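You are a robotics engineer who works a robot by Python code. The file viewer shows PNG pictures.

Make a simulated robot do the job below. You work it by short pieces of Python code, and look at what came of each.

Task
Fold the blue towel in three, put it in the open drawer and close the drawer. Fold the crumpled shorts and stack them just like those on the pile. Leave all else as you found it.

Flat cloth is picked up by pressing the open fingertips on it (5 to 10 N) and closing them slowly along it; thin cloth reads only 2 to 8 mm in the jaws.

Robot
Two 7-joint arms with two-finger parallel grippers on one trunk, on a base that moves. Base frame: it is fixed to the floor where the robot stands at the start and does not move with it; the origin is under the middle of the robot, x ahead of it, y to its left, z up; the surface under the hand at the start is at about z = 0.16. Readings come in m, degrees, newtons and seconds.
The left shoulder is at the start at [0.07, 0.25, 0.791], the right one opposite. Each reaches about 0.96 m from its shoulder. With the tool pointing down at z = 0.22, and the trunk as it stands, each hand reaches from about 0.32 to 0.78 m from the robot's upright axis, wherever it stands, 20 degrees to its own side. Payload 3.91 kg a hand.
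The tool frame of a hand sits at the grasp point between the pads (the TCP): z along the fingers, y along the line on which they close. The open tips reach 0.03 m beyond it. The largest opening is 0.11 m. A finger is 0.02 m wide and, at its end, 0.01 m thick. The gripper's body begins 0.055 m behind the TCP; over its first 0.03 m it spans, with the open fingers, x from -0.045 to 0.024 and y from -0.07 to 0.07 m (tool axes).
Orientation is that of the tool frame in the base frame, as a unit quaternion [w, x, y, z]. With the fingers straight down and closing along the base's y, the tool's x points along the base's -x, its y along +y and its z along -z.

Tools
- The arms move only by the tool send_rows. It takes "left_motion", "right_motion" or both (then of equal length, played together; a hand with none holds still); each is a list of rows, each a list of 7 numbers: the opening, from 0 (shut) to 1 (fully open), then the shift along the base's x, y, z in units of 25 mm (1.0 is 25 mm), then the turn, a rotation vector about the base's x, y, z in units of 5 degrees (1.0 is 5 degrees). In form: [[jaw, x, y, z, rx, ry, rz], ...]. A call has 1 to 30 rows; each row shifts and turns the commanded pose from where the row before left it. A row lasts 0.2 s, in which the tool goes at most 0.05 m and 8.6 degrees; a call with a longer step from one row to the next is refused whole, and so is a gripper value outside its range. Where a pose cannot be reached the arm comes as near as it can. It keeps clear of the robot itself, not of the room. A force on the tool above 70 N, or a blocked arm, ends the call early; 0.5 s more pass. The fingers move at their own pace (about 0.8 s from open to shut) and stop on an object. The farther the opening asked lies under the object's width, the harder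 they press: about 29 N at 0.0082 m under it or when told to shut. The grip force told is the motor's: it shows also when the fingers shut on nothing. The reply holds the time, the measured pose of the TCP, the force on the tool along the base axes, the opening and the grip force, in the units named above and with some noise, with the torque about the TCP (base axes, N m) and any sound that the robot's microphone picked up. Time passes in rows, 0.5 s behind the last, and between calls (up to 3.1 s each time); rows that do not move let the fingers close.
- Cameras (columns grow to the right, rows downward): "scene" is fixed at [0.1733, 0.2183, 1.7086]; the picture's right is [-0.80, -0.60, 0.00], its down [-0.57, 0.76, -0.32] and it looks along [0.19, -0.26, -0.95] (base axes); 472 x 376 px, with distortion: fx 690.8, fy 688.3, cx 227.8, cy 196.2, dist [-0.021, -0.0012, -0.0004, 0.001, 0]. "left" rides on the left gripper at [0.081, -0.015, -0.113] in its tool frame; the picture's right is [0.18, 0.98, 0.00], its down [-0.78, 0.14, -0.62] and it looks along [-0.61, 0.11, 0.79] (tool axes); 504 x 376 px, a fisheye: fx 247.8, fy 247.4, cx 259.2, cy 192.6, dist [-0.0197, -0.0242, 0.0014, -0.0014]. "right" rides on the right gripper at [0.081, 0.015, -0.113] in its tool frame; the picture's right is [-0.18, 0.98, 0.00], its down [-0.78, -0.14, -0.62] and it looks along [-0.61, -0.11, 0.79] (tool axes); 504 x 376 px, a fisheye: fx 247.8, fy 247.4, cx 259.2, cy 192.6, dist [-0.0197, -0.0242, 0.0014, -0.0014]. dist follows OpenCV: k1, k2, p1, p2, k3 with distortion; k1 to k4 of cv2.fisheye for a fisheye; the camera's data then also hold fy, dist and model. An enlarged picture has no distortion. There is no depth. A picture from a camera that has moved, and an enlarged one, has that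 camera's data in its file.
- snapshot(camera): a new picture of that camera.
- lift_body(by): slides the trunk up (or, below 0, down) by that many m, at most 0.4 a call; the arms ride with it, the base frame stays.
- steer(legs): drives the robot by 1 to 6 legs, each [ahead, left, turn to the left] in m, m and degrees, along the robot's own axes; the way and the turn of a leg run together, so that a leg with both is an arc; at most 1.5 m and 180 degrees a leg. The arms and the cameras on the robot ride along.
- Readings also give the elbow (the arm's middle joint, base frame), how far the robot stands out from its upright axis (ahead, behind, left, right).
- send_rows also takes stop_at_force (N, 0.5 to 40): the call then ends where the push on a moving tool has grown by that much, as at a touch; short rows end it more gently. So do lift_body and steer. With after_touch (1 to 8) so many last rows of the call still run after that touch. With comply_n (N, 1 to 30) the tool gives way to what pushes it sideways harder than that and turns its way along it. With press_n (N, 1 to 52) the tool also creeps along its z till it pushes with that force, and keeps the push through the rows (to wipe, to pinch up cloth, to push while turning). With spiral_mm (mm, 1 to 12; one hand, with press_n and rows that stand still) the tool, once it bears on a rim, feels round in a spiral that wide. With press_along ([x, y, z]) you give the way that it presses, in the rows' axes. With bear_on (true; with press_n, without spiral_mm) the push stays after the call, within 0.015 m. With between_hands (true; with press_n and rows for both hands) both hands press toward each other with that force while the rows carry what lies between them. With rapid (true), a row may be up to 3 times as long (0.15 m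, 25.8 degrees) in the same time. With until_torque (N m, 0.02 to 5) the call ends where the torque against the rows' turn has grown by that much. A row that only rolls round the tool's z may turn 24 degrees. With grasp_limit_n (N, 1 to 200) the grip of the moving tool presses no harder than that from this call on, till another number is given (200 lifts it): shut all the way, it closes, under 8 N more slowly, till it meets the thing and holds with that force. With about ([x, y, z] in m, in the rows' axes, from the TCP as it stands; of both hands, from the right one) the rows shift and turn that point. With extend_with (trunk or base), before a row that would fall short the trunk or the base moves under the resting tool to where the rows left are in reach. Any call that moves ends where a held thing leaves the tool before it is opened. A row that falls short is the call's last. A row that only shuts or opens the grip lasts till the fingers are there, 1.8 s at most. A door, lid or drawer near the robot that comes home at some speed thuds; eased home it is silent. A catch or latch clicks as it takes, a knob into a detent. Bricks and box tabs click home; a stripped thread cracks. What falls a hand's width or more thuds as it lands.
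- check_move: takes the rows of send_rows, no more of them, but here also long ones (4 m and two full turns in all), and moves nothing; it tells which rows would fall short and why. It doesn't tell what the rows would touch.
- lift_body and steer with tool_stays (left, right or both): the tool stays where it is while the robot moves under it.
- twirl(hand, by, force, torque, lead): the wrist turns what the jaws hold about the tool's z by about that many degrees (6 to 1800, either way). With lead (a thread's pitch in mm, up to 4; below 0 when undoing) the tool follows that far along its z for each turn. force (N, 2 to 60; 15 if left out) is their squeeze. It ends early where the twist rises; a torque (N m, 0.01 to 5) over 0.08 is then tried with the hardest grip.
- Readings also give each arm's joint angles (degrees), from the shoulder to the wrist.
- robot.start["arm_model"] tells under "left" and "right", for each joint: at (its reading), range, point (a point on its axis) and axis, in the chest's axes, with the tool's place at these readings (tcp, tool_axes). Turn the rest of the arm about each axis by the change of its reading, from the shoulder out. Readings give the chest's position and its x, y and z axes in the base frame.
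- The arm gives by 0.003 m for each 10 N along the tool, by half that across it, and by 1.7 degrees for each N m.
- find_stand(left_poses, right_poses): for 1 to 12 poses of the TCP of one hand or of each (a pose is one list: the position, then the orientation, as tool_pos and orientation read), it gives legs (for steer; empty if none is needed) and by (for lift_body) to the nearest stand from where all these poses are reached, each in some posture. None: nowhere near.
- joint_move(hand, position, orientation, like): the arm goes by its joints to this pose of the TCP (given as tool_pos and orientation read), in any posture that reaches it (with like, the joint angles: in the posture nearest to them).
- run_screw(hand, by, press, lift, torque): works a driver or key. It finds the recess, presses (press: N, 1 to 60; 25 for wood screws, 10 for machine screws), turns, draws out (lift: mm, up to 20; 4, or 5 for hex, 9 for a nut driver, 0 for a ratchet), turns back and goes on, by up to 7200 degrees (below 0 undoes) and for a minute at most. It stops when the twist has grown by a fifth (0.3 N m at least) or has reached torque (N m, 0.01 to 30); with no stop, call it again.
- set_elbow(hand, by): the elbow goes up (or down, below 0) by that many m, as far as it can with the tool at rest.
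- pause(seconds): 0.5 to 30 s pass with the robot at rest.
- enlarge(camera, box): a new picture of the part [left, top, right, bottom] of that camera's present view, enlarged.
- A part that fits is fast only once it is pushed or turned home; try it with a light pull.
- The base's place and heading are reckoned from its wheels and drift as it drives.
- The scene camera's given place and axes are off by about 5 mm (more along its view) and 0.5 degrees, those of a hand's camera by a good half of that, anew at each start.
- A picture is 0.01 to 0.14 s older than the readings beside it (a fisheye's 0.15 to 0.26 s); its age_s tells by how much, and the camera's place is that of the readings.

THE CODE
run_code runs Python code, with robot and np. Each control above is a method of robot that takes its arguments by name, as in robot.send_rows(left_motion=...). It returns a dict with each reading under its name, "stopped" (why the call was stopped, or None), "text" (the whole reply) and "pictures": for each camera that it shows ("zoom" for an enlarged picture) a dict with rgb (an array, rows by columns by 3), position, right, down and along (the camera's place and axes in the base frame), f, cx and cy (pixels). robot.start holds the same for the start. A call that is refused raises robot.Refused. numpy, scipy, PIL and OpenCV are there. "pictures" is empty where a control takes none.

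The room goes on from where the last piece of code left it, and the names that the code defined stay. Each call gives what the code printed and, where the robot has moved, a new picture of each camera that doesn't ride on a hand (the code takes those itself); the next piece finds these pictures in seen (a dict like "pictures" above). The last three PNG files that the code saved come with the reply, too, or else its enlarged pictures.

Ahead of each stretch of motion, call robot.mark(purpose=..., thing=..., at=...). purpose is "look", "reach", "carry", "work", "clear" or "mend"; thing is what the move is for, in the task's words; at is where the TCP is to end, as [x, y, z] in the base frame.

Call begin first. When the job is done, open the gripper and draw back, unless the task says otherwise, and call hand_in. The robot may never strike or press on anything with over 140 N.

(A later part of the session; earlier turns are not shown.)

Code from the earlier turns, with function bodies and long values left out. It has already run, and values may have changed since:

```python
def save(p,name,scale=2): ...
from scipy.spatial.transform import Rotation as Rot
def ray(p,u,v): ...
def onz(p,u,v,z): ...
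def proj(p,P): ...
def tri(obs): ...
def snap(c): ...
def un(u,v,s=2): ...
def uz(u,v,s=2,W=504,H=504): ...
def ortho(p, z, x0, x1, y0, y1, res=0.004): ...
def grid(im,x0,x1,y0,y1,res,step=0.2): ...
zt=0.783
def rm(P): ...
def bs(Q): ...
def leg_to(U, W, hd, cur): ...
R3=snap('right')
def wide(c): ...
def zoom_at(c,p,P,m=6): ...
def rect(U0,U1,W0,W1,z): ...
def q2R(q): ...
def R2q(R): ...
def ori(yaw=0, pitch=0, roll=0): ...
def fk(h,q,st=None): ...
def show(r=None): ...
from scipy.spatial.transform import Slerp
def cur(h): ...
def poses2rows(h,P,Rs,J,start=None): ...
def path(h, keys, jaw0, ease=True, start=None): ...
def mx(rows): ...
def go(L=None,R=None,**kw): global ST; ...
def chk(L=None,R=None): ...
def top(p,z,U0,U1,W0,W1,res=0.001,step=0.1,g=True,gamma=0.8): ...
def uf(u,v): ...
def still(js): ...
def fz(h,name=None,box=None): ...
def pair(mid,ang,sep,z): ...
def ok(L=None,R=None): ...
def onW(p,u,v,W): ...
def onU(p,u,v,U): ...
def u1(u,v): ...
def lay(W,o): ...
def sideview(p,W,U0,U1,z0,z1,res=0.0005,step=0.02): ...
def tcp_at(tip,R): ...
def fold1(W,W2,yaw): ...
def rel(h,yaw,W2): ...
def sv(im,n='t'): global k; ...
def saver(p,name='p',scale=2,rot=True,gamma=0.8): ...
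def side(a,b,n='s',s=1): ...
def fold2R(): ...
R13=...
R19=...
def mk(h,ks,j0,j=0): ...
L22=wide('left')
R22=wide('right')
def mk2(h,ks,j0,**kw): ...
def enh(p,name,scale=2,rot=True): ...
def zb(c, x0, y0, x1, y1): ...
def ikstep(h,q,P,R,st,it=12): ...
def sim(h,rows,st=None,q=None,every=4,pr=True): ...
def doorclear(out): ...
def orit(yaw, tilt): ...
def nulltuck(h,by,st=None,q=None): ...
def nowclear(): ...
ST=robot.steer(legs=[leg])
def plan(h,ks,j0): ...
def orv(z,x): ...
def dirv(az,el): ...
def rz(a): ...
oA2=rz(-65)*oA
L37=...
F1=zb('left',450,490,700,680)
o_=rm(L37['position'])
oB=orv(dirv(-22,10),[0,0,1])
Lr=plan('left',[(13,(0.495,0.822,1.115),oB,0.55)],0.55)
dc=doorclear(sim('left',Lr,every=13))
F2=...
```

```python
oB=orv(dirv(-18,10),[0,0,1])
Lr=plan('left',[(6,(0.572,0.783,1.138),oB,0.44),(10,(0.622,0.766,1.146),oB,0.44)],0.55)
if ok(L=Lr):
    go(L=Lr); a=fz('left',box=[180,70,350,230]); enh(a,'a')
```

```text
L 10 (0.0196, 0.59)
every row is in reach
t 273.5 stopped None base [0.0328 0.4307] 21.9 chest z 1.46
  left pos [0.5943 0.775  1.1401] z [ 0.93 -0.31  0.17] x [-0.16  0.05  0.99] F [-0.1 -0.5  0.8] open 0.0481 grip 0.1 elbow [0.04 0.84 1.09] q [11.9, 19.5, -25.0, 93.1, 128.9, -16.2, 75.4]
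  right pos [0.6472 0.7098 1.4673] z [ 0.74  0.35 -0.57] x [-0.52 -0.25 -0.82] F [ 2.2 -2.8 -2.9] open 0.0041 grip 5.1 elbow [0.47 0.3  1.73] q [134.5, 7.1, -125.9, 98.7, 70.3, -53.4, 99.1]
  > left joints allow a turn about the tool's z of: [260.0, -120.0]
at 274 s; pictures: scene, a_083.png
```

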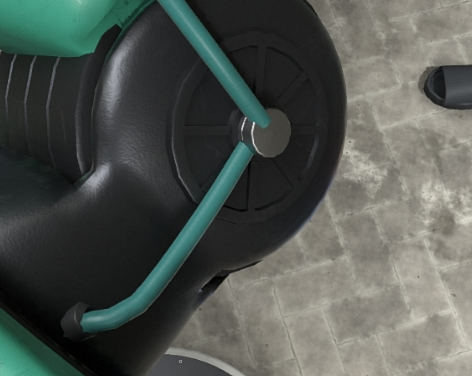

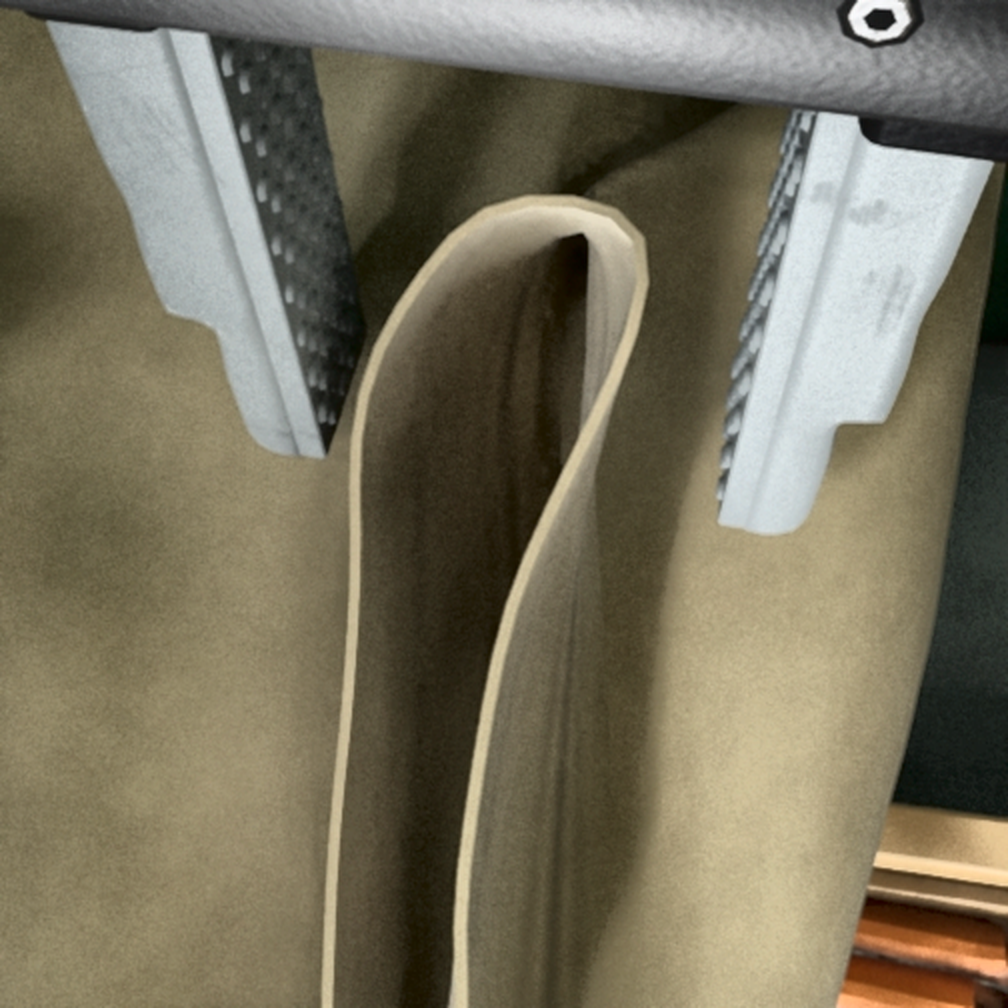

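```python
F3=a
T=np.array(ST['left_tool_pos']); Rl=q2R(ST['left_orientation'])
for n,obs in [('bottom',[(F1,232,390),(F2,455,262),(F3,545,200)]),('left side',[(F1,280,313),(F2,505,305),(F3,640,262)]),('right side',[(F1,345,498),(F2,370,370),(F3,360,400)])]:
    x,e=tri([(p,*uz(u,v)) for p,u,v in obs]); print(n,rm(x),e,'tool',Rl.inv().apply(x-T))
```

```text
bottom [0.5931 0.775  1.1306] [0.0021, 0.0018, 0.0003] tool [-0.0091  0.0005 -0.0028]
left side [0.5973 0.7873 1.1371] [0.0039, 0.0022, 0.0018] tool [-0.0028 -0.0125 -0.0016]
right side [0.5932 0.759  1.1553] [0.0026, 0.0014, 0.0013] tool [0.0144 0.0155 0.0065]
at 274 s; pictures: none, as the robot has not moved
```

```python
go(L=still([0.2,0,0,0]))
robot.mark(purpose="work",thing="crumpled shorts",at=list(bs([0.58,0.745,1.38])))
oLh=rz(10)*ori(90,-20,-28); oRh=rz(10)*ori(90,0,60)
def mid(a,b,s): return Slerp([0,1],Rot.concatenate([a,b]))(s)
Lr=plan('left',[(9,(0.575,0.85,1.22),mid(oB,oLh,0.5),0),(18,(0.553,0.905,1.365),oLh,0)],0)
Rr=plan('right',[(9,(0.645,0.64,1.42),mid(oA2,oRh,0.5),0),(18,(0.608,0.592,1.365),oRh,0)],0)
dc=doorclear(sim('left',Lr,every=6)); print(dc); sim('right',Rr,every=6)
if ST['left_opening']>0.0008 and min(dc)>0.03 and ok(Lr,Rr):
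    go(Lr,Rr); print(nowclear()); L39=snap('left'); R39=wide('right'); saver(L39,'left'); saver(R39,'right')
```

```text
t 279.7 stopped None base [0.0328 0.4307] 21.9 chest z 1.4601
  left pos [0.594  0.7752 1.1401] z [ 0.93 -0.31  0.17] x [-0.17  0.05  0.98] F [-0.1 -0.5  0.6] open 0.0041 grip 5.1 elbow [0.04 0.84 1.09] q [11.6, 19.0, -24.4, 92.9, 129.0, -16.8, 74.9]
  right pos [0.647  0.7098 1.4673] z [ 0.74  0.35 -0.57] x [-0.52 -0.25 -0.82] F [ 2.6 -3.1 -3. ] open 0.0041 grip 4.6 elbow [0.47 0.3  1.73] q [134.5, 7.1, -125.9, 98.7, 70.3, -53.4, 99.1]
  > left joints allow a turn about the tool's z of: [260.0, -120.0]
  left 6 elbow [0.05 1.04 1.28] wrist [0.4  0.93 1.23] [ 42.  53. -62. 102. 124.  -9. 103.] 0.0
  left 12 elbow [0.06 1.09 1.41] wrist [0.42 0.99 1.39] [ 77.  62. -83. 103. 111. -35. 122.] 0.0
  left 18 elbow [0.11 1.08 1.48] wrist [0.46 0.99 1.55] [ 95.  56. -84.  95. 108. -69. 121.] 0.0
(np.float64(0.043), np.float64(0.154))
  right 6 elbow [0.5  0.19 1.71] wrist [0.54 0.53 1.56] [ 134.   24. -128.  112.   56.  -32.   88.] 0.0
  right 12 elbow [0.5  0.12 1.7 ] wrist [0.58 0.44 1.52] [ 136.   34. -141.  115.   53.   -2.   69.] 0.0
  right 18 elbow [0.51 0.12 1.68] wrist [0.64 0.41 1.48] [ 133.   35. -147.  109.   30.   27.   72.] 0.0048
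L 18 (0.0249, 4.47)
R 18 (0.0147, 4.17)
every row is in reach
t 283.8 stopped None base [0.0328 0.4306] 21.9 chest z 1.4591
  left pos [0.5415 0.9165 1.3895] z [ 0.41 -0.38 -0.83] x [ 0.16 -0.87  0.47] F [-0.6 -0.8 -2. ] open 0.0041 grip 5.9 elbow [0.1  1.08 1.49] q [95.7, 55.9, -84.4, 94.9, 108.4, -69.1, 121.2]
  right pos [0.613  0.5653 1.3809] z [-0.15  0.85 -0.5 ] x [ 0.08 -0.49 -0.87] F [-0.3  0.2 -0.1] open 0.0041 grip 5.2 elbow [0.54 0.04 1.49] q [98.4, 52.0, -97.7, 109.2, 128.3, -33.6, -39.9]
  > left joints allow a turn about the tool's z of: [290.0, -50.0]
  > right joints allow a turn about the tool's z of: [240.0, -140.0]
(np.float64(0.052), np.float64(0.356))
at 285 s; pictures: scene, left_084.png, right_085.png
```

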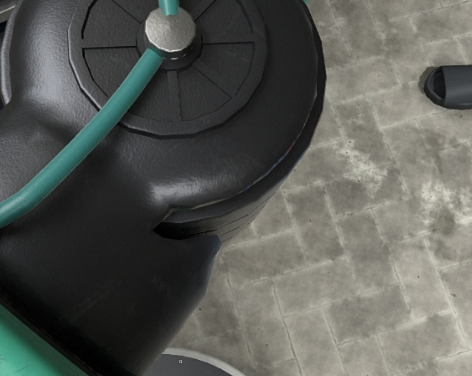

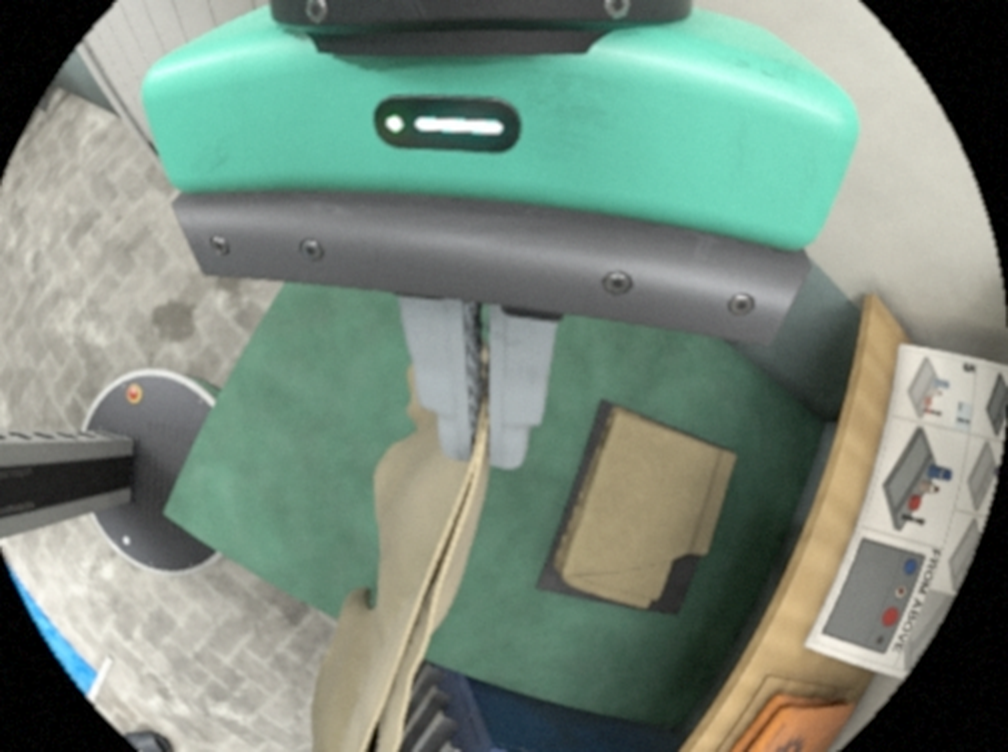

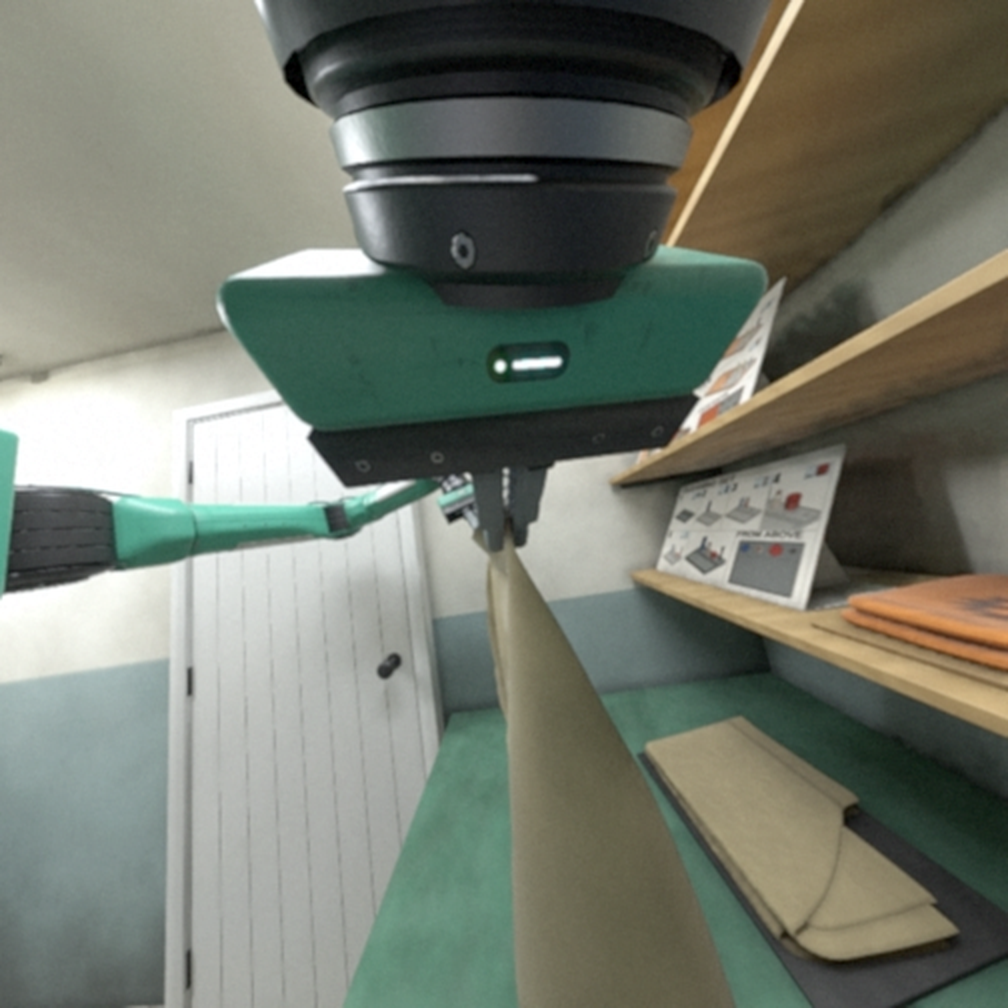

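```python
robot.mark(purpose="work",thing="crumpled shorts",at=list(bs([0.30,0.81,0.83])))
WLs,WRs=0.972,0.650
kl=[(11,(0.795,WLs,1.30),ori(90,-38,-14),0)]; kr=[(11,(0.80,WRs,1.30),ori(90,-22,58),0)]
L1_=plan('left',kl,0); R1_=plan('right',kr,0)
def oRt(p):
    # right tool keeps pointing inward and down, and rolls about its own axis
    return ori(90+p,0,58)
kl2=[(3,(0.765,WLs,1.255),ori(90,-36,-14),0),(20,(0.40,WLs,0.905),ori(90,-35,-10),0),(26,(0.315,WLs,0.815),ori(90,-45,-8),0)]
kr2=[(3,(0.768,WRs,1.255),ori(90,-22,58),0),(20,(0.40,WRs,0.905),oRt(45),0),(26,(0.315,WRs,0.812),oRt(70),0)]
La=plan('left',kl+[(n+11,*r) for n,*r in kl2],0); Ra=plan('right',kr+[(n+11,*r) for n,*r in kr2],0)
dc=doorclear(sim('left',La,every=6)); print(dc); sim('right',Ra,every=6)
def thin(rows,n=2):
    out=[]
    for i in range(0,len(rows),n):
        a=np.array(rows[i:i+n]); R=Rot.identity()
        for r in a: R=Rot.from_rotvec(np.radians(r[4:]*5))*R
        out.append([float(a[-1,0])]+[float(x) for x in a[:,1:4].sum(0)]+[float(x) for x in np.degrees(R.as_rotvec())/5])
    return out
print(mx(La),mx(Ra)); chk(thin(La),thin(Ra))
```

```text
left 6 elbow [0.21 1.04 1.48] wrist [0.57 1.   1.52] [ 93.  41. -85.  71. 102. -63. 106.] 0.0
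  left 12 elbow [0.28 0.98 1.45] wrist [0.65 1.01 1.46] [ 88.  27. -84.  46. 101. -55.  88.] 0.0001
  left 18 elbow [0.2  1.04 1.41] wrist [0.57 1.01 1.36] [ 80.  41. -89.  70.  94. -45.  97.] 0.0
  left 24 elbow [0.09 1.07 1.37] wrist [0.42 1.01 1.23] [ 69.  56. -96.  90.  80. -30. 107.] 0.0
  left 30 elbow [0.01 1.07 1.34] wrist [0.29 1.   1.1 ] [ 53.  64. -98.  94.  57. -15. 119.] 0.0
  left 36 elbow [-0.09  1.02  1.25] wrist [0.16 1.   0.98] [  8.  60. -59.  86.  21.  -1. 132.] 0.0
  left 37 elbow [-0.1   1.01  1.24] wrist [0.16 0.99 0.97] [  4.  59. -55.  85.  20.   1. 131.] 0.0
(np.float64(0.052), np.float64(0.069))
  right 6 elbow [0.56 0.09 1.52] wrist [0.68 0.44 1.46] [ 103.   44. -109.   98.  114.  -21.  -25.] 0.0
  right 12 elbow [0.56 0.23 1.62] wrist [0.71 0.48 1.4 ] [ 119.   22. -147.   89.  114.   10.   -3.] 0.0038
  right 18 elbow [0.58 0.23 1.57] wrist [0.63 0.47 1.29] [ 110.   22. -147.  100.  134.   23.  -40.] 0.0024
  right 24 elbow [0.59 0.26 1.46] wrist [0.52 0.46 1.16] [  93.   18. -147.  105.  134.   36.  -68.] 0.0009
  right 30 elbow [0.57 0.3  1.34] wrist [0.41 0.46 1.04] [  74.   11. -147.  100.  131.   42.  -90.] 0.0005
  right 36 elbow [0.5  0.33 1.23] wrist [0.32 0.46 0.94] [  57.    5. -147.   87.  129.   45. -116.] 0.0002
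  right 37 elbow [0.5  0.33 1.22] wrist [0.31 0.46 0.93] [  56.    5. -147.   86.  129.   45. -120.] 0.0002
(0.0337, 2.02) (0.0328, 4.17)
L 19 (0.0669, 4.05)
R 19 (0.0656, 8.33)
every row is in reach
at 286 s; pictures: scene
```

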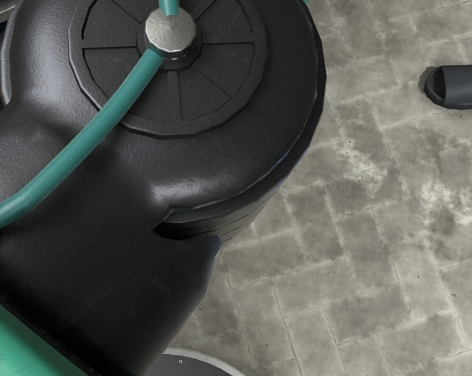

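```python
go(La[:9],Ra[:9]); print(nowclear())
L40=snap('left'); saver(L40,'left')
dc=doorclear(sim('left',La[9:],pr=False)); print(dc)
if min(dc)>0.03:
    go(La[9:],Ra[9:]); print(nowclear())
    L41=wide('left'); R41=wide('right'); saver(L41,'left'); saver(R41,'right')
```

```text
t 291.2 stopped None base [0.0328 0.4307] 21.9 chest z 1.4601
  left pos [0.7569 0.9721 1.3406] z [ 0.58 -0.22 -0.79] x [ 0.02 -0.96  0.29] F [-1.  -1.3 -1.5] open 0.0041 grip 5.8 elbow [0.27 0.99 1.46] q [89.9, 28.6, -83.0, 50.0, 101.0, -59.8, 92.1]
  right pos [0.7758 0.6218 1.3325] z [ 0.28  0.82 -0.5 ] x [ 0.02 -0.52 -0.85] F [ 1.2 -0.5 -0.3] open 0.0041 grip 4.5 elbow [0.57 0.14 1.53] q [104.3, 37.0, -115.9, 88.8, 109.1, -13.3, -18.4]
  > left joints allow a turn about the tool's z of: [260.0, -80.0]
  > right joints allow a turn about the tool's z of: [230.0, -160.0]
(np.float64(0.142), np.float64(0.376))
(np.float64(0.052), np.float64(0.069))
t 298.5 stopped None base [0.0328 0.4307] 21.9 chest z 1.4595
  left pos [0.293  0.9746 0.8367] z [ 0.71 -0.09 -0.7 ] x [ 0.   -0.99  0.14] F [ 0.5 -1.1  0. ] open 0.0041 grip 5.3 elbow [-0.1   1.01  1.24] q [3.8, 58.6, -54.6, 85.2, 22.3, -0.1, 128.2]
  right pos [0.3147 0.6253 0.8281] z [-0.    0.85 -0.53] x [ 0.94 -0.18 -0.29] F [ 0.3 -0.6  1. ] open 0.0041 grip 5.0 elbow [0.47 0.23 1.17] q [44.0, 17.0, -124.8, 85.3, 123.2, 29.7, -136.8]
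  > left joints allow a turn about the tool's z of: [360.0, -100.0]
  > right joints allow a turn about the tool's z of: [360.0, -50.0]
(np.float64(0.119), np.float64(0.081))
at 299 s; pictures: scene, left_086.png, left_087.png, right_088.png
```

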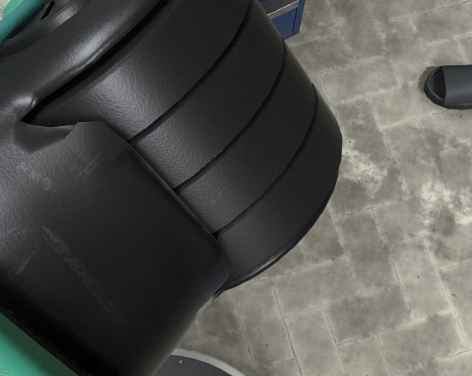

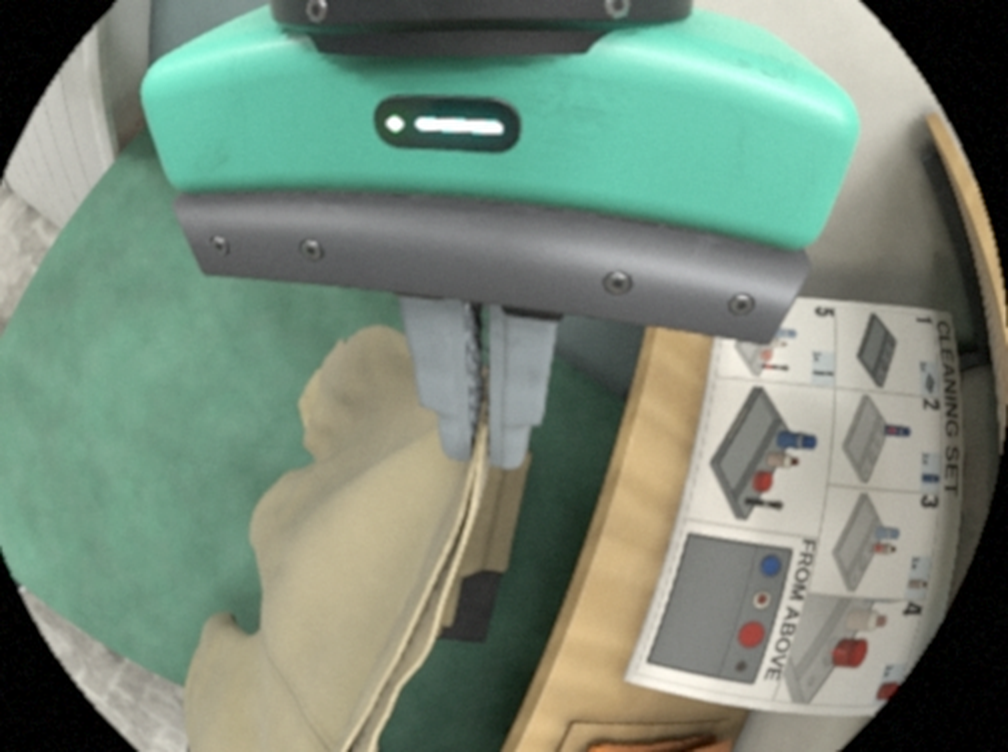

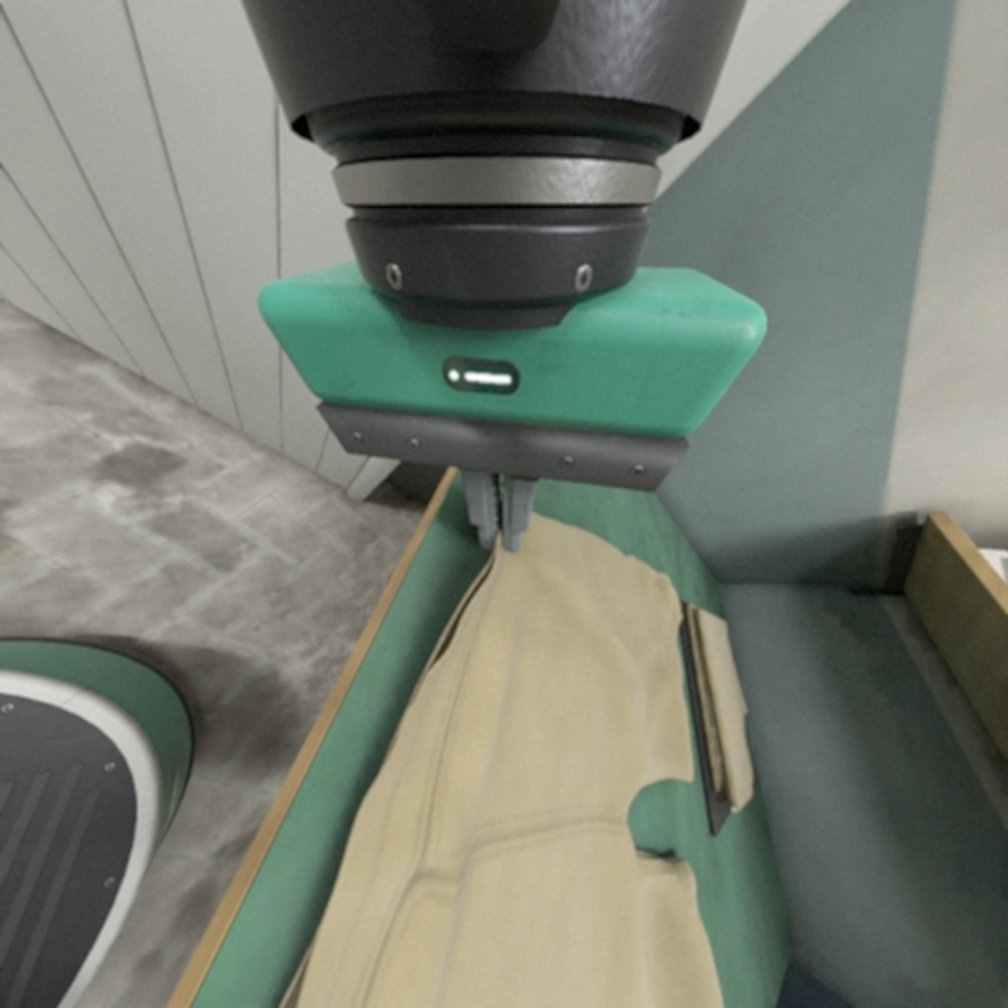

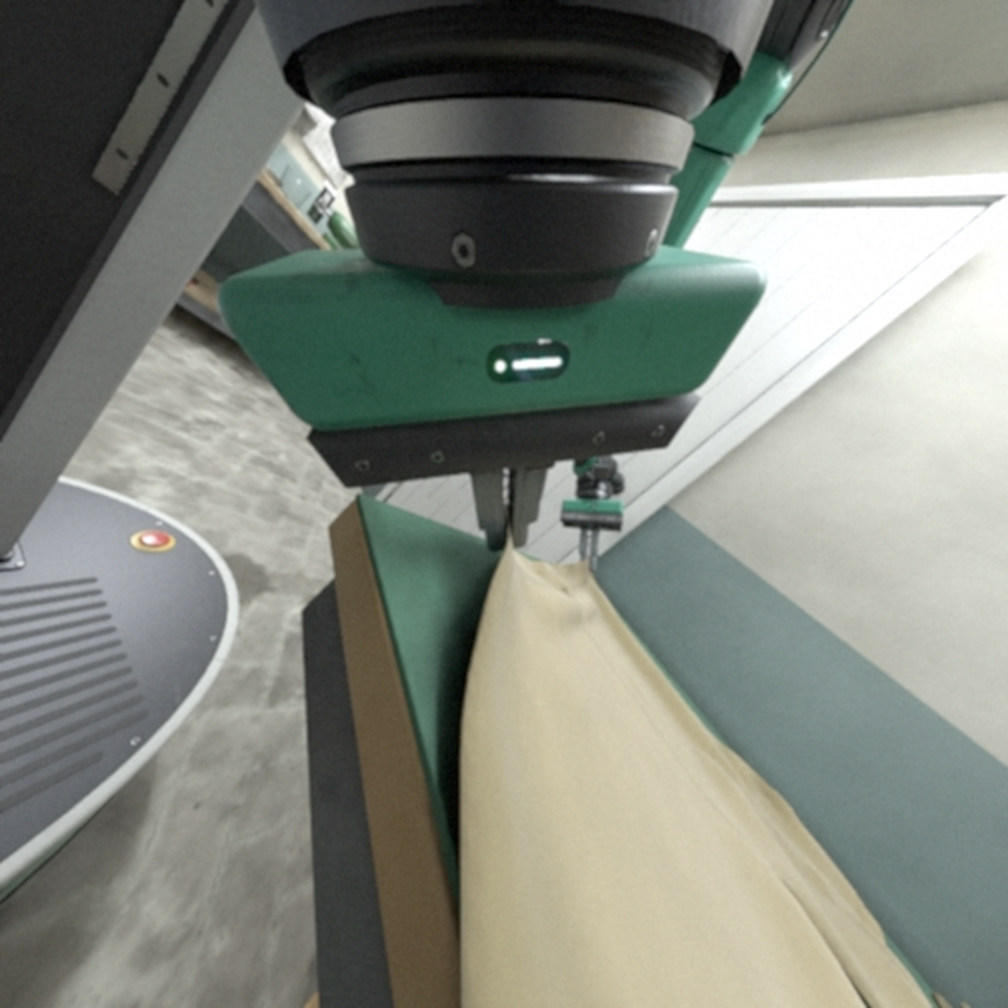

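```python
robot.mark(purpose="clear",thing="crumpled shorts",at=list(bs([0.45,0.87,1.17])))
oLe=ori(90,-45,-8); oRe=oRt(70)
Lr=plan('left',[(3,(0.315,WLs,0.813),oLe,0.17),(7,(0.275,WLs-0.003,0.835),oLe,0.17),(14,(0.32,0.93,0.98),ori(60,-25,-4),0.4),(26,(0.46,0.87,1.14),orit(22,8),0.8)],0)
Rr=plan('right',[(3,(0.315,WRs,0.812),oRe,0.17),(7,(0.315,0.60,0.83),oRe,0.17),(15,(0.40,0.54,0.97),ori(105,0,35),0.4),(26,(0.56,0.50,1.12),orit(22,8),0.8)],0)
dc=doorclear(sim('left',Lr,every=6)); print(dc); sim('right',Rr,every=6)
if min(dc)>0.03 and ok(Lr,Rr):
    go(Lr,Rr); print(nowclear())
    L42=snap('left'); R42=snap('right'); L42w=wide('left'); R42w=wide('right')
    saver(L42,'left'); saver(R42,'right'); sv(top(L42w,zt+0.008,0.22,0.92,0.48,1.2,res=0.0008,step=0.05))
```

```text
left 6 elbow [-0.13  1.01  1.25] wrist [0.12 0.99 0.98] [ -4.  61. -48.  89.  22.   1. 127.] 0.0
  left 12 elbow [-0.08  1.07  1.35] wrist [0.19 0.96 1.13] [ 28.  75. -76. 111.  37. -25. 108.] 0.0
  left 18 elbow [-0.02  1.08  1.36] wrist [0.3  0.92 1.26] [ 49.  69. -76. 120.  57. -59.  81.] 0.0
  left 24 elbow [0.1  1.07 1.36] wrist [0.41 0.87 1.35] [ 65.  53. -76. 112.  68. -82.  64.] 0.0
  left 26 elbow [0.12 1.06 1.36] wrist [0.43 0.86 1.36] [ 67.  51. -77. 111.  69. -86.  58.] 0.0002
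(np.float64(0.051), np.float64(0.08))
  right 6 elbow [0.48 0.2  1.18] wrist [0.31 0.43 0.94] [  45.   22. -126.   91.  121.   31. -137.] 0.0
  right 12 elbow [0.54 0.16 1.28] wrist [0.35 0.41 1.07] [  60.   31. -129.  114.  164.   37. -137.] 0.0015
  right 18 elbow [0.56 0.34 1.57] wrist [0.39 0.47 1.27] [ 108.    7. -147.  128.  164.   37.  -57.] 0.1823
  right 24 elbow [0.43 0.41 1.72] wrist [0.4  0.54 1.38] [ 134.   -9. -147.  125.  164.    6.   13.] 0.2437
  right 26 elbow [0.43 0.41 1.73] wrist [0.42 0.56 1.39] [ 135.  -10. -147.  121.  159.   -5.   35.] 0.2363
L 26 (0.0289, 5.43)
R 26 (0.027, 7.82)
right hand would fall short: row 14, 15, 16, 17, 18, 19, 20, 21, 22, 23, 24, 25, 26 (row 14: joint 3, 5 at its end (1 is at the shoulder); short by 0.009 m and 3.0 degrees; another posture of the arm reaches the last pose; with extend_with the robot looks for a place from which the rows are in reach)
at 299 s; pictures: scene
```

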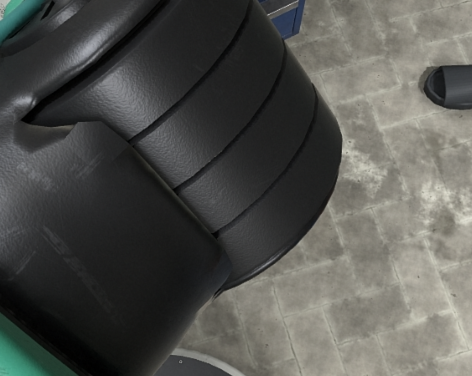

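```python
cands=[]
for u,z,y,r_,p in [(0.48,0.93,130,55,0),(0.50,0.92,125,48,8),(0.46,0.92,130,50,15),(0.52,0.95,120,50,0)]:
    ks=[(3,(0.315,WRs,0.812),oRe,0.17),(7,(0.32,0.60,0.835),oRe,0.17),(15,(u,0.56,z),ori(y,p,r_),0.4),(29,(0.58,0.52,1.10),orit(22,5),0.8)]
    Rr=plan('right',ks,0); print(u,z,y,r_,p); sim('right',Rr,every=7); c=chk(R=Rr); cands.append((Rr,'every row is in reach' in c['text']))
```

```text
0.48 0.93 130 55 0
  right 7 elbow [0.48 0.19 1.19] wrist [0.32 0.41 0.95] [  46.   24. -127.   94.  122.   32. -138.] 0.0
  right 14 elbow [0.52 0.1  1.28] wrist [0.46 0.38 1.04] [  57.   40. -117.  101.  128.   12. -117.] 0.0
  right 21 elbow [0.58 0.27 1.53] wrist [0.47 0.46 1.23] [ 103.   18. -147.  118.  164.   36.  -69.] 0.1313
  right 28 elbow [0.45 0.41 1.7 ] wrist [0.44 0.58 1.37] [ 131.   -9. -147.  116.  159.   -5.   27.] 0.2449
  right 29 elbow [0.47 0.4  1.69] wrist [0.47 0.59 1.38] [ 128.   -6. -147.  112.  145.  -14.   47.] 0.2123
R 29 (0.0304, 8.18)
right hand would fall short: row 20, 21, 22, 23, 24, 25, 26, 27, 28, 29 (row 20: joint 3, 5 at its end (1 is at the shoulder); short by 0.013 m and 5.0 degrees; another posture of the arm reaches the last pose; with extend_with the robot looks for a place from which the rows are in reach)
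0.5 0.92 125 48 8
  right 7 elbow [0.48 0.19 1.19] wrist [0.32 0.41 0.95] [  46.   24. -127.   94.  122.   32. -138.] 0.0
  right 14 elbow [0.54 0.13 1.3 ] wrist [0.51 0.4  1.05] [  63.   37. -121.   96.  140.    1. -117.] 0.0
  right 21 elbow [0.58 0.27 1.54] wrist [0.51 0.48 1.24] [ 105.   17. -147.  113.  164.   23.  -61.] 0.1332
  right 28 elbow [0.45 0.41 1.7 ] wrist [0.45 0.58 1.38] [ 130.   -8. -147.  115.  157.   -6.   28.] 0.2394
  right 29 elbow [0.47 0.39 1.69] wrist [0.47 0.59 1.38] [ 128.   -5. -147.  112.  143.  -14.   48.] 0.2097
R 29 (0.0341, 7.98)
right hand would fall short: row 20, 21, 22, 23, 24, 25, 26, 27, 28, 29 (row 20: joint 3, 5 at its end (1 is at the shoulder); short by 0.018 m and 7.0 degrees; another posture of the arm reaches the last pose; with extend_with the robot looks for a place from which the rows are in reach)
0.46 0.92 130 50 15
  right 7 elbow [0.48 0.19 1.19] wrist [0.32 0.41 0.95] [  46.   24. -127.   94.  122.   32. -138.] 0.0
  right 14 elbow [0.53 0.11 1.28] wrist [0.49 0.4  1.05] [  57.   38. -115.   97.  130.   -6. -116.] 0.0
  right 21 elbow [0.58 0.24 1.52] wrist [0.51 0.45 1.22] [ 101.   21. -147.  113.  164.   21.  -68.] 0.0833
  right 28 elbow [0.45 0.41 1.7 ] wrist [0.45 0.58 1.38] [ 130.   -8. -147.  116.  158.   -6.   27.] 0.2391
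  right 29 elbow [0.47 0.4  1.69] wrist [0.47 0.59 1.38] [ 128.   -6. -147.  112.  144.  -14.   47.] 0.212
R 29 (0.0276, 8.58)
right hand would fall short: row 21, 22, 23, 24, 25, 26, 27, 28, 29 (row 21: joint 3, 5 at its end (1 is at the shoulder); short by 0.022 m and 9.0 degrees; another posture of the arm reaches the last pose; with extend_with the robot looks for a place from which the rows are in reach)
0.52 0.95 120 50 0
  right 7 elbow [0.48 0.19 1.19] wrist [0.32 0.41 0.95] [  46.   24. -127.   94.  122.   32. -138.] 0.0
  right 14 elbow [0.55 0.12 1.32] wrist [0.5  0.39 1.08] [  66.   39. -122.  101.  146.   10. -118.] 0.0
  right 21 elbow [0.57 0.29 1.57] wrist [0.48 0.49 1.27] [ 109.   14. -147.  117.  164.   28.  -57.] 0.171
  right 28 elbow [0.45 0.41 1.7 ] wrist [0.44 0.58 1.37] [ 130.   -9. -147.  116.  157.   -6.   29.] 0.2412
  right 29 elbow [0.47 0.39 1.69] wrist [0.47 0.59 1.37] [ 128.   -5. -147.  112.  143.  -14.   48.] 0.2089
R 29 (0.039, 7.47)
right hand would fall short: row 19, 20, 21, 22, 23, 24, 25, 26, 27, 28, 29 (row 19: joint 3, 5 at its end (1 is at the shoulder); short by 0.009 m and 4.0 degrees; another posture of the arm reaches the last pose; with extend_with the robot looks for a place from which the rows are in reach)
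at 299 s; pictures: scene
```

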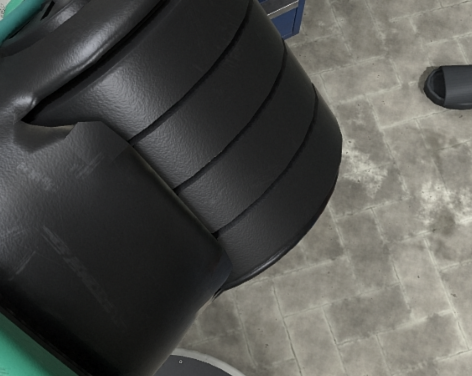

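```python
Rr=plan('right',[(3,(0.315,WRs,0.812),oRe,0.17),(7,(0.32,0.60,0.835),oRe,0.17),(16,(0.45,0.55,0.95),ori(125,5,55),0.6),(26,(0.45,0.55,0.95),ori(125,5,55),0.8)],0)
out=sim('right',Rr,pr=False)
if ok(Lr,Rr):
    go(Lr,Rr); print(nowclear())
    oT=orit(22,5); PT=bs(tcp_at([0.58,0.52,1.10],oT))
    qT,e=ikstep('right',[55,25,-70,95,55,-90,30],PT,oT.as_matrix(),ST,it=60); print(qT.round(0),e,rm(fk('right',qT,ST)[0][3]))
    q0=np.array(ST['right_joint angles'])
    for s in np.linspace(0,1,7):
        p,a,t,Rt=fk('right',q0+(qT-q0)*s,ST); print(rm(t).round(2),rm(p[3]).round(2))
    L42=snap('left'); L42w=wide('left')
    saver(L42,'left'); sv(top(L42w,zt+0.008,0.22,0.92,0.48,1.2,res=0.0008,step=0.05))
```

```text
L 26 (0.0289, 5.43)
R 26 (0.0283, 3.96)
every row is in reach
t 304.9 stopped None base [0.0328 0.4307] 21.9 chest z 1.4589
  left pos [0.4563 0.8684 1.1701] z [ 0.13  0.04 -0.99] x [-0.92 -0.37 -0.13] F [-0.4  0.   0.4] open 0.0881 grip 0.0 elbow [0.12 1.06 1.36] q [66.6, 51.2, -75.8, 111.1, 68.6, -86.6, 57.7]
  right pos [0.4525 0.5258 0.9657] z [-0.09  0.82 -0.57] x [ 0.57 -0.43 -0.7 ] F [-0.  -0.7  1.6] open 0.0881 grip 0.0 elbow [0.53 0.08 1.3 ] q [60.2, 43.3, -117.9, 106.3, 134.7, 7.3, -113.4]
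  > left joints allow a turn about the tool's z of: [230.0, -120.0]
  > right joints allow a turn about the tool's z of: [310.0, -100.0]
(np.float64(0.069), np.float64(0.237))
[  51.   32.  -63.  107.   55. -100.   63.] 6.01304573155131e-08 [0.5219 0.1513 1.2483]
[0.45 0.53 0.97] [0.53 0.08 1.3 ]
[0.42 0.56 1.01] [0.53 0.09 1.29]
[0.41 0.58 1.04] [0.53 0.11 1.28]
[0.42 0.58 1.05] [0.53 0.12 1.27]
[0.46 0.57 1.07] [0.53 0.13 1.27]
[0.52 0.55 1.09] [0.52 0.14 1.26]
[0.58 0.52 1.13] [0.52 0.15 1.25]
at 305 s; pictures: scene, left_089.png, t_090.png
```

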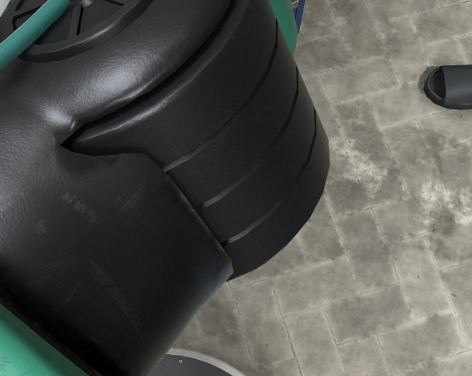

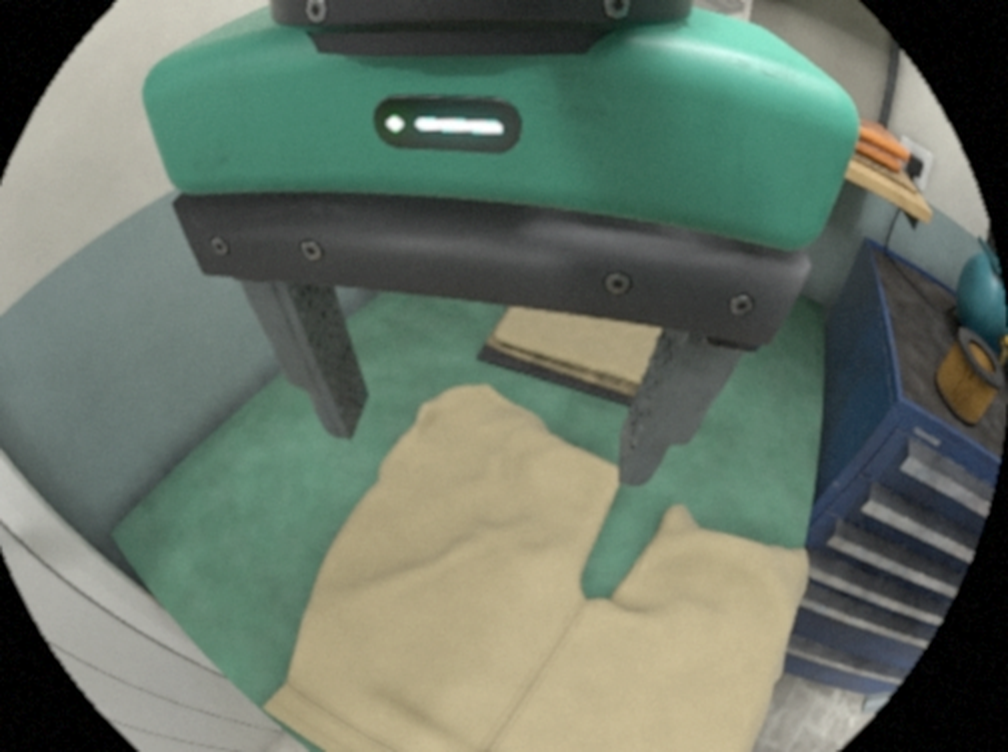

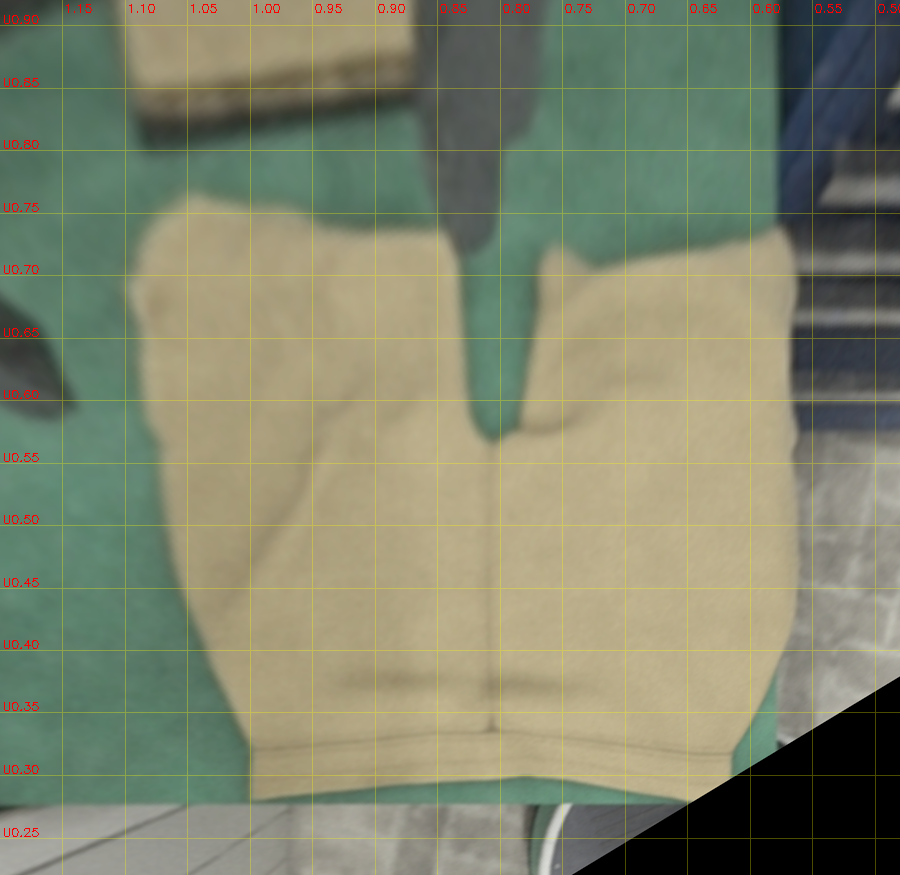

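```python
ST=robot.joint_move(hand='right',position=[float(x) for x in PT],orientation=R2q(oT),like=[float(x) for x in qT]); show()
R42=snap('right'); R42w=wide('right')
G1=zb('left',350,370,640,640); enh(G1,'a')
G2=zoom_at('right',R42,rect(0.52,0.76,0.53,0.83,zt)); enh(G2,'b')
sv(top(R42w,zt+0.008,0.22,0.92,0.48,1.2,res=0.0008,step=0.05))
```

```text
t 308.9 stopped None base [0.0328 0.4307] 21.9 chest z 1.4601
  left pos [0.4561 0.8686 1.17  ] z [ 0.13  0.04 -0.99] x [-0.92 -0.37 -0.13] F [-0.9 -0.1  0.2] open 0.0881 grip 0.1 elbow [0.12 1.06 1.36] q [66.5, 51.2, -75.9, 111.1, 68.5, -86.5, 57.7]
  right pos [0.5778 0.5195 1.1299] z [ 0.08  0.03 -1.  ] x [-0.92 -0.37 -0.08] F [ 0.6 -0.8 -0.4] open 0.0881 grip 0.1 elbow [0.53 0.15 1.26] q [53.3, 32.5, -65.4, 107.6, 57.0, -98.9, 64.8]
at 309 s; pictures: scene, a_091.png, b_092.png, t_093.png
```

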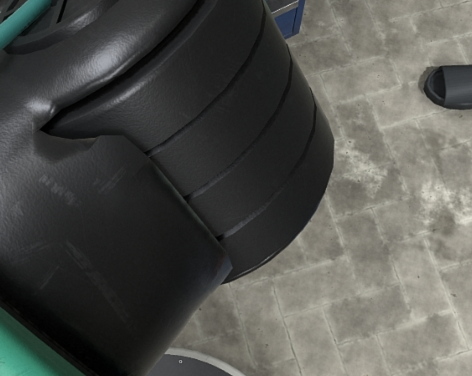

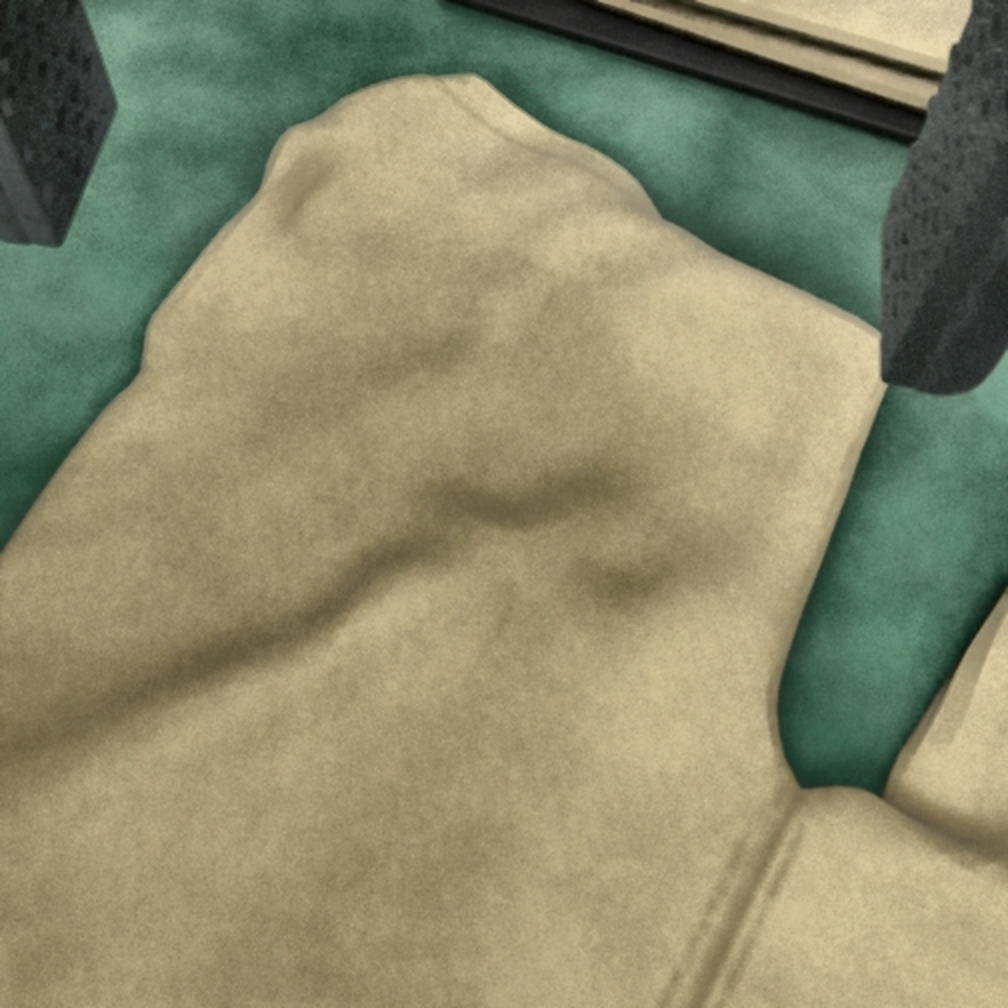

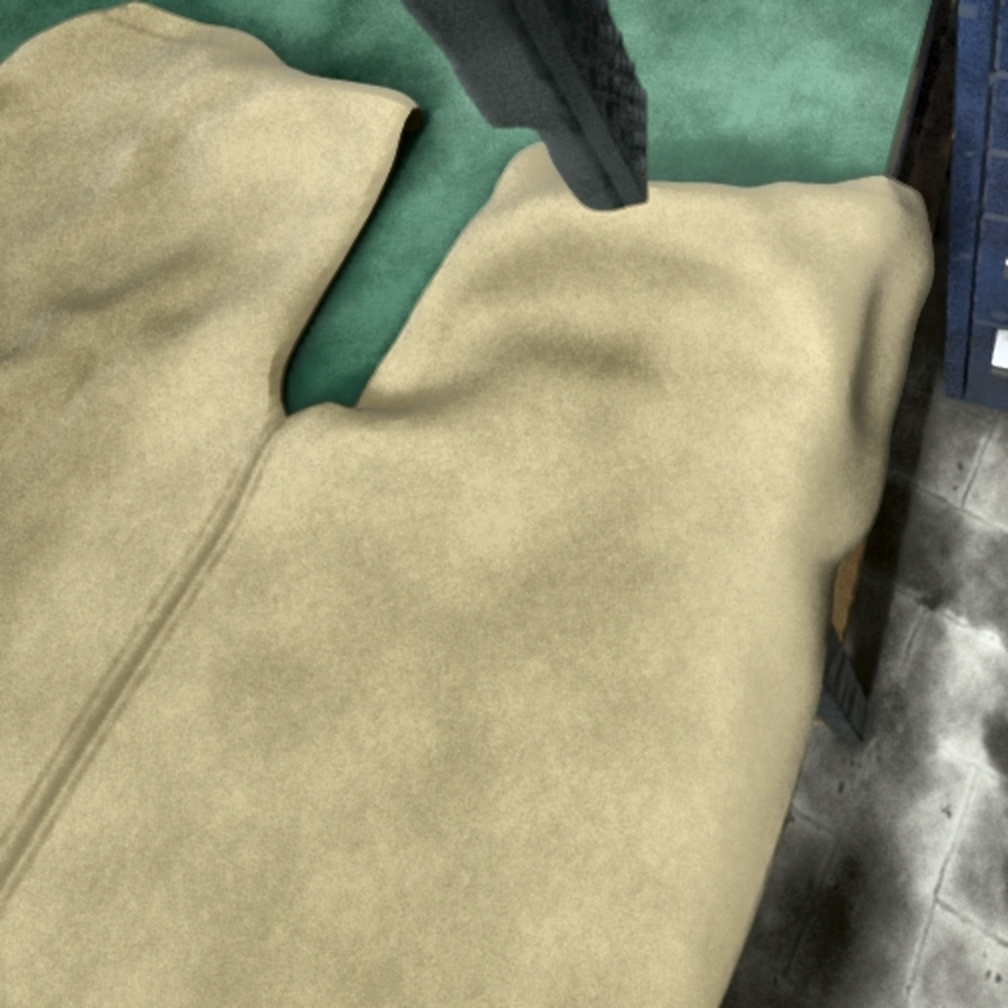

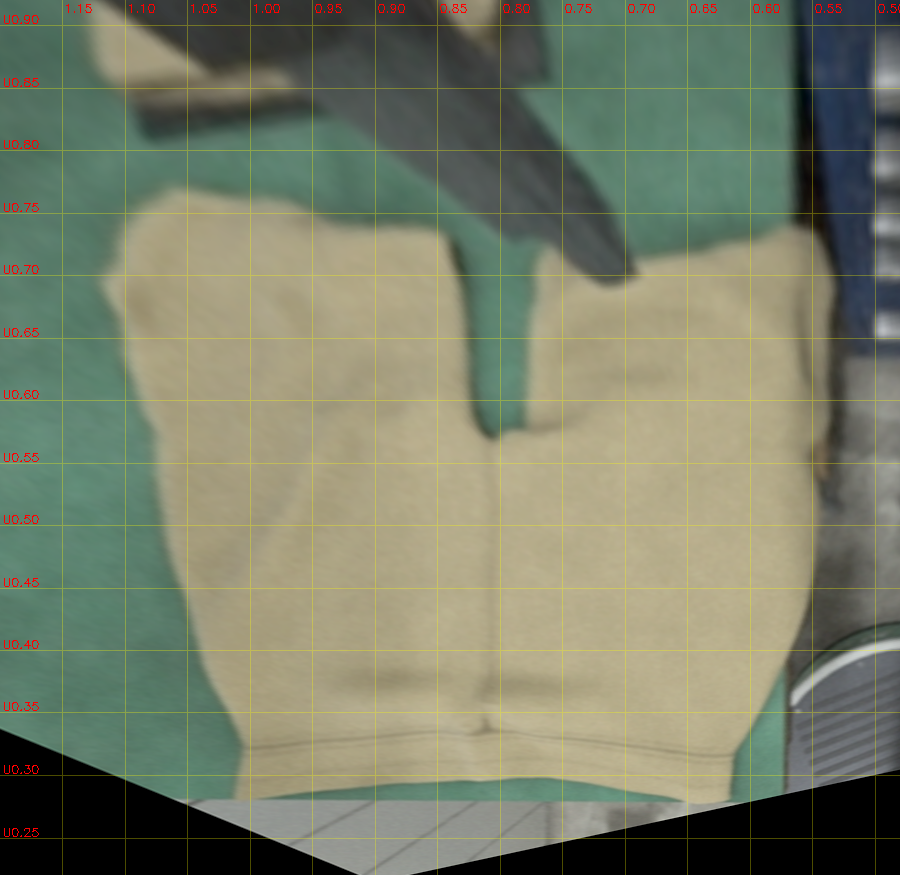

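```python
saver(R42w,'rw')
for z in (0.0,0.1,0.2): print(z,rm(onz(R3,*uf(335,600),z)),rm(onz(R22,*uz(428,765),z)),rm(onz(R19,*uf(935,390),z)))
print('shelf edge',[rm(onz(R3,*uf(212,612),z)).round(3) for z in (0.05,0.1,0.15,0.2)],[rm(onz(L22,*uz(276,612),z)).round(3) for z in (0.05,0.1,0.15,0.2)])
x,e=tri([(R3,*uf(335,598)),(R19,*uf(935,390)),(R13,*uf(985,490))]); print('leg foot',rm(x),e)
x,e=tri([(R3,*uf(215,488)),(R19,*uf(552,393))]); print('leg top',rm(x),e)
saver(R19,'r19'); saver(R3,'r3')
```

```text
0.0 [0.5774 0.6311 0.    ] [0.5586 0.7377 0.    ] [0.5373 0.5835 0.    ]
0.1 [0.5543 0.6034 0.1   ] [0.55   0.6644 0.1   ] [0.519 0.556 0.1  ]
0.2 [0.5312 0.5757 0.2   ] [0.5414 0.5912 0.2   ] [0.5007 0.5286 0.2   ]
shelf edge [array([0.544, 0.953, 0.05 ]), array([0.534, 0.924, 0.1  ]), array([0.523, 0.896, 0.15 ]), array([0.513, 0.867, 0.2  ])] [array([0.548, 1.188, 0.05 ]), array([0.543, 1.141, 0.1  ]), array([0.538, 1.095, 0.15 ]), array([0.534, 1.048, 0.2  ])]
leg foot [0.5453 0.5787 0.086 ] [0.031, 0.0289, 0.0118]
leg top [0.5437 0.5704 0.7169] [0.0024, 0.0024]
at 309 s; pictures: rw_094.png, r19_095.png, r3_096.png
```

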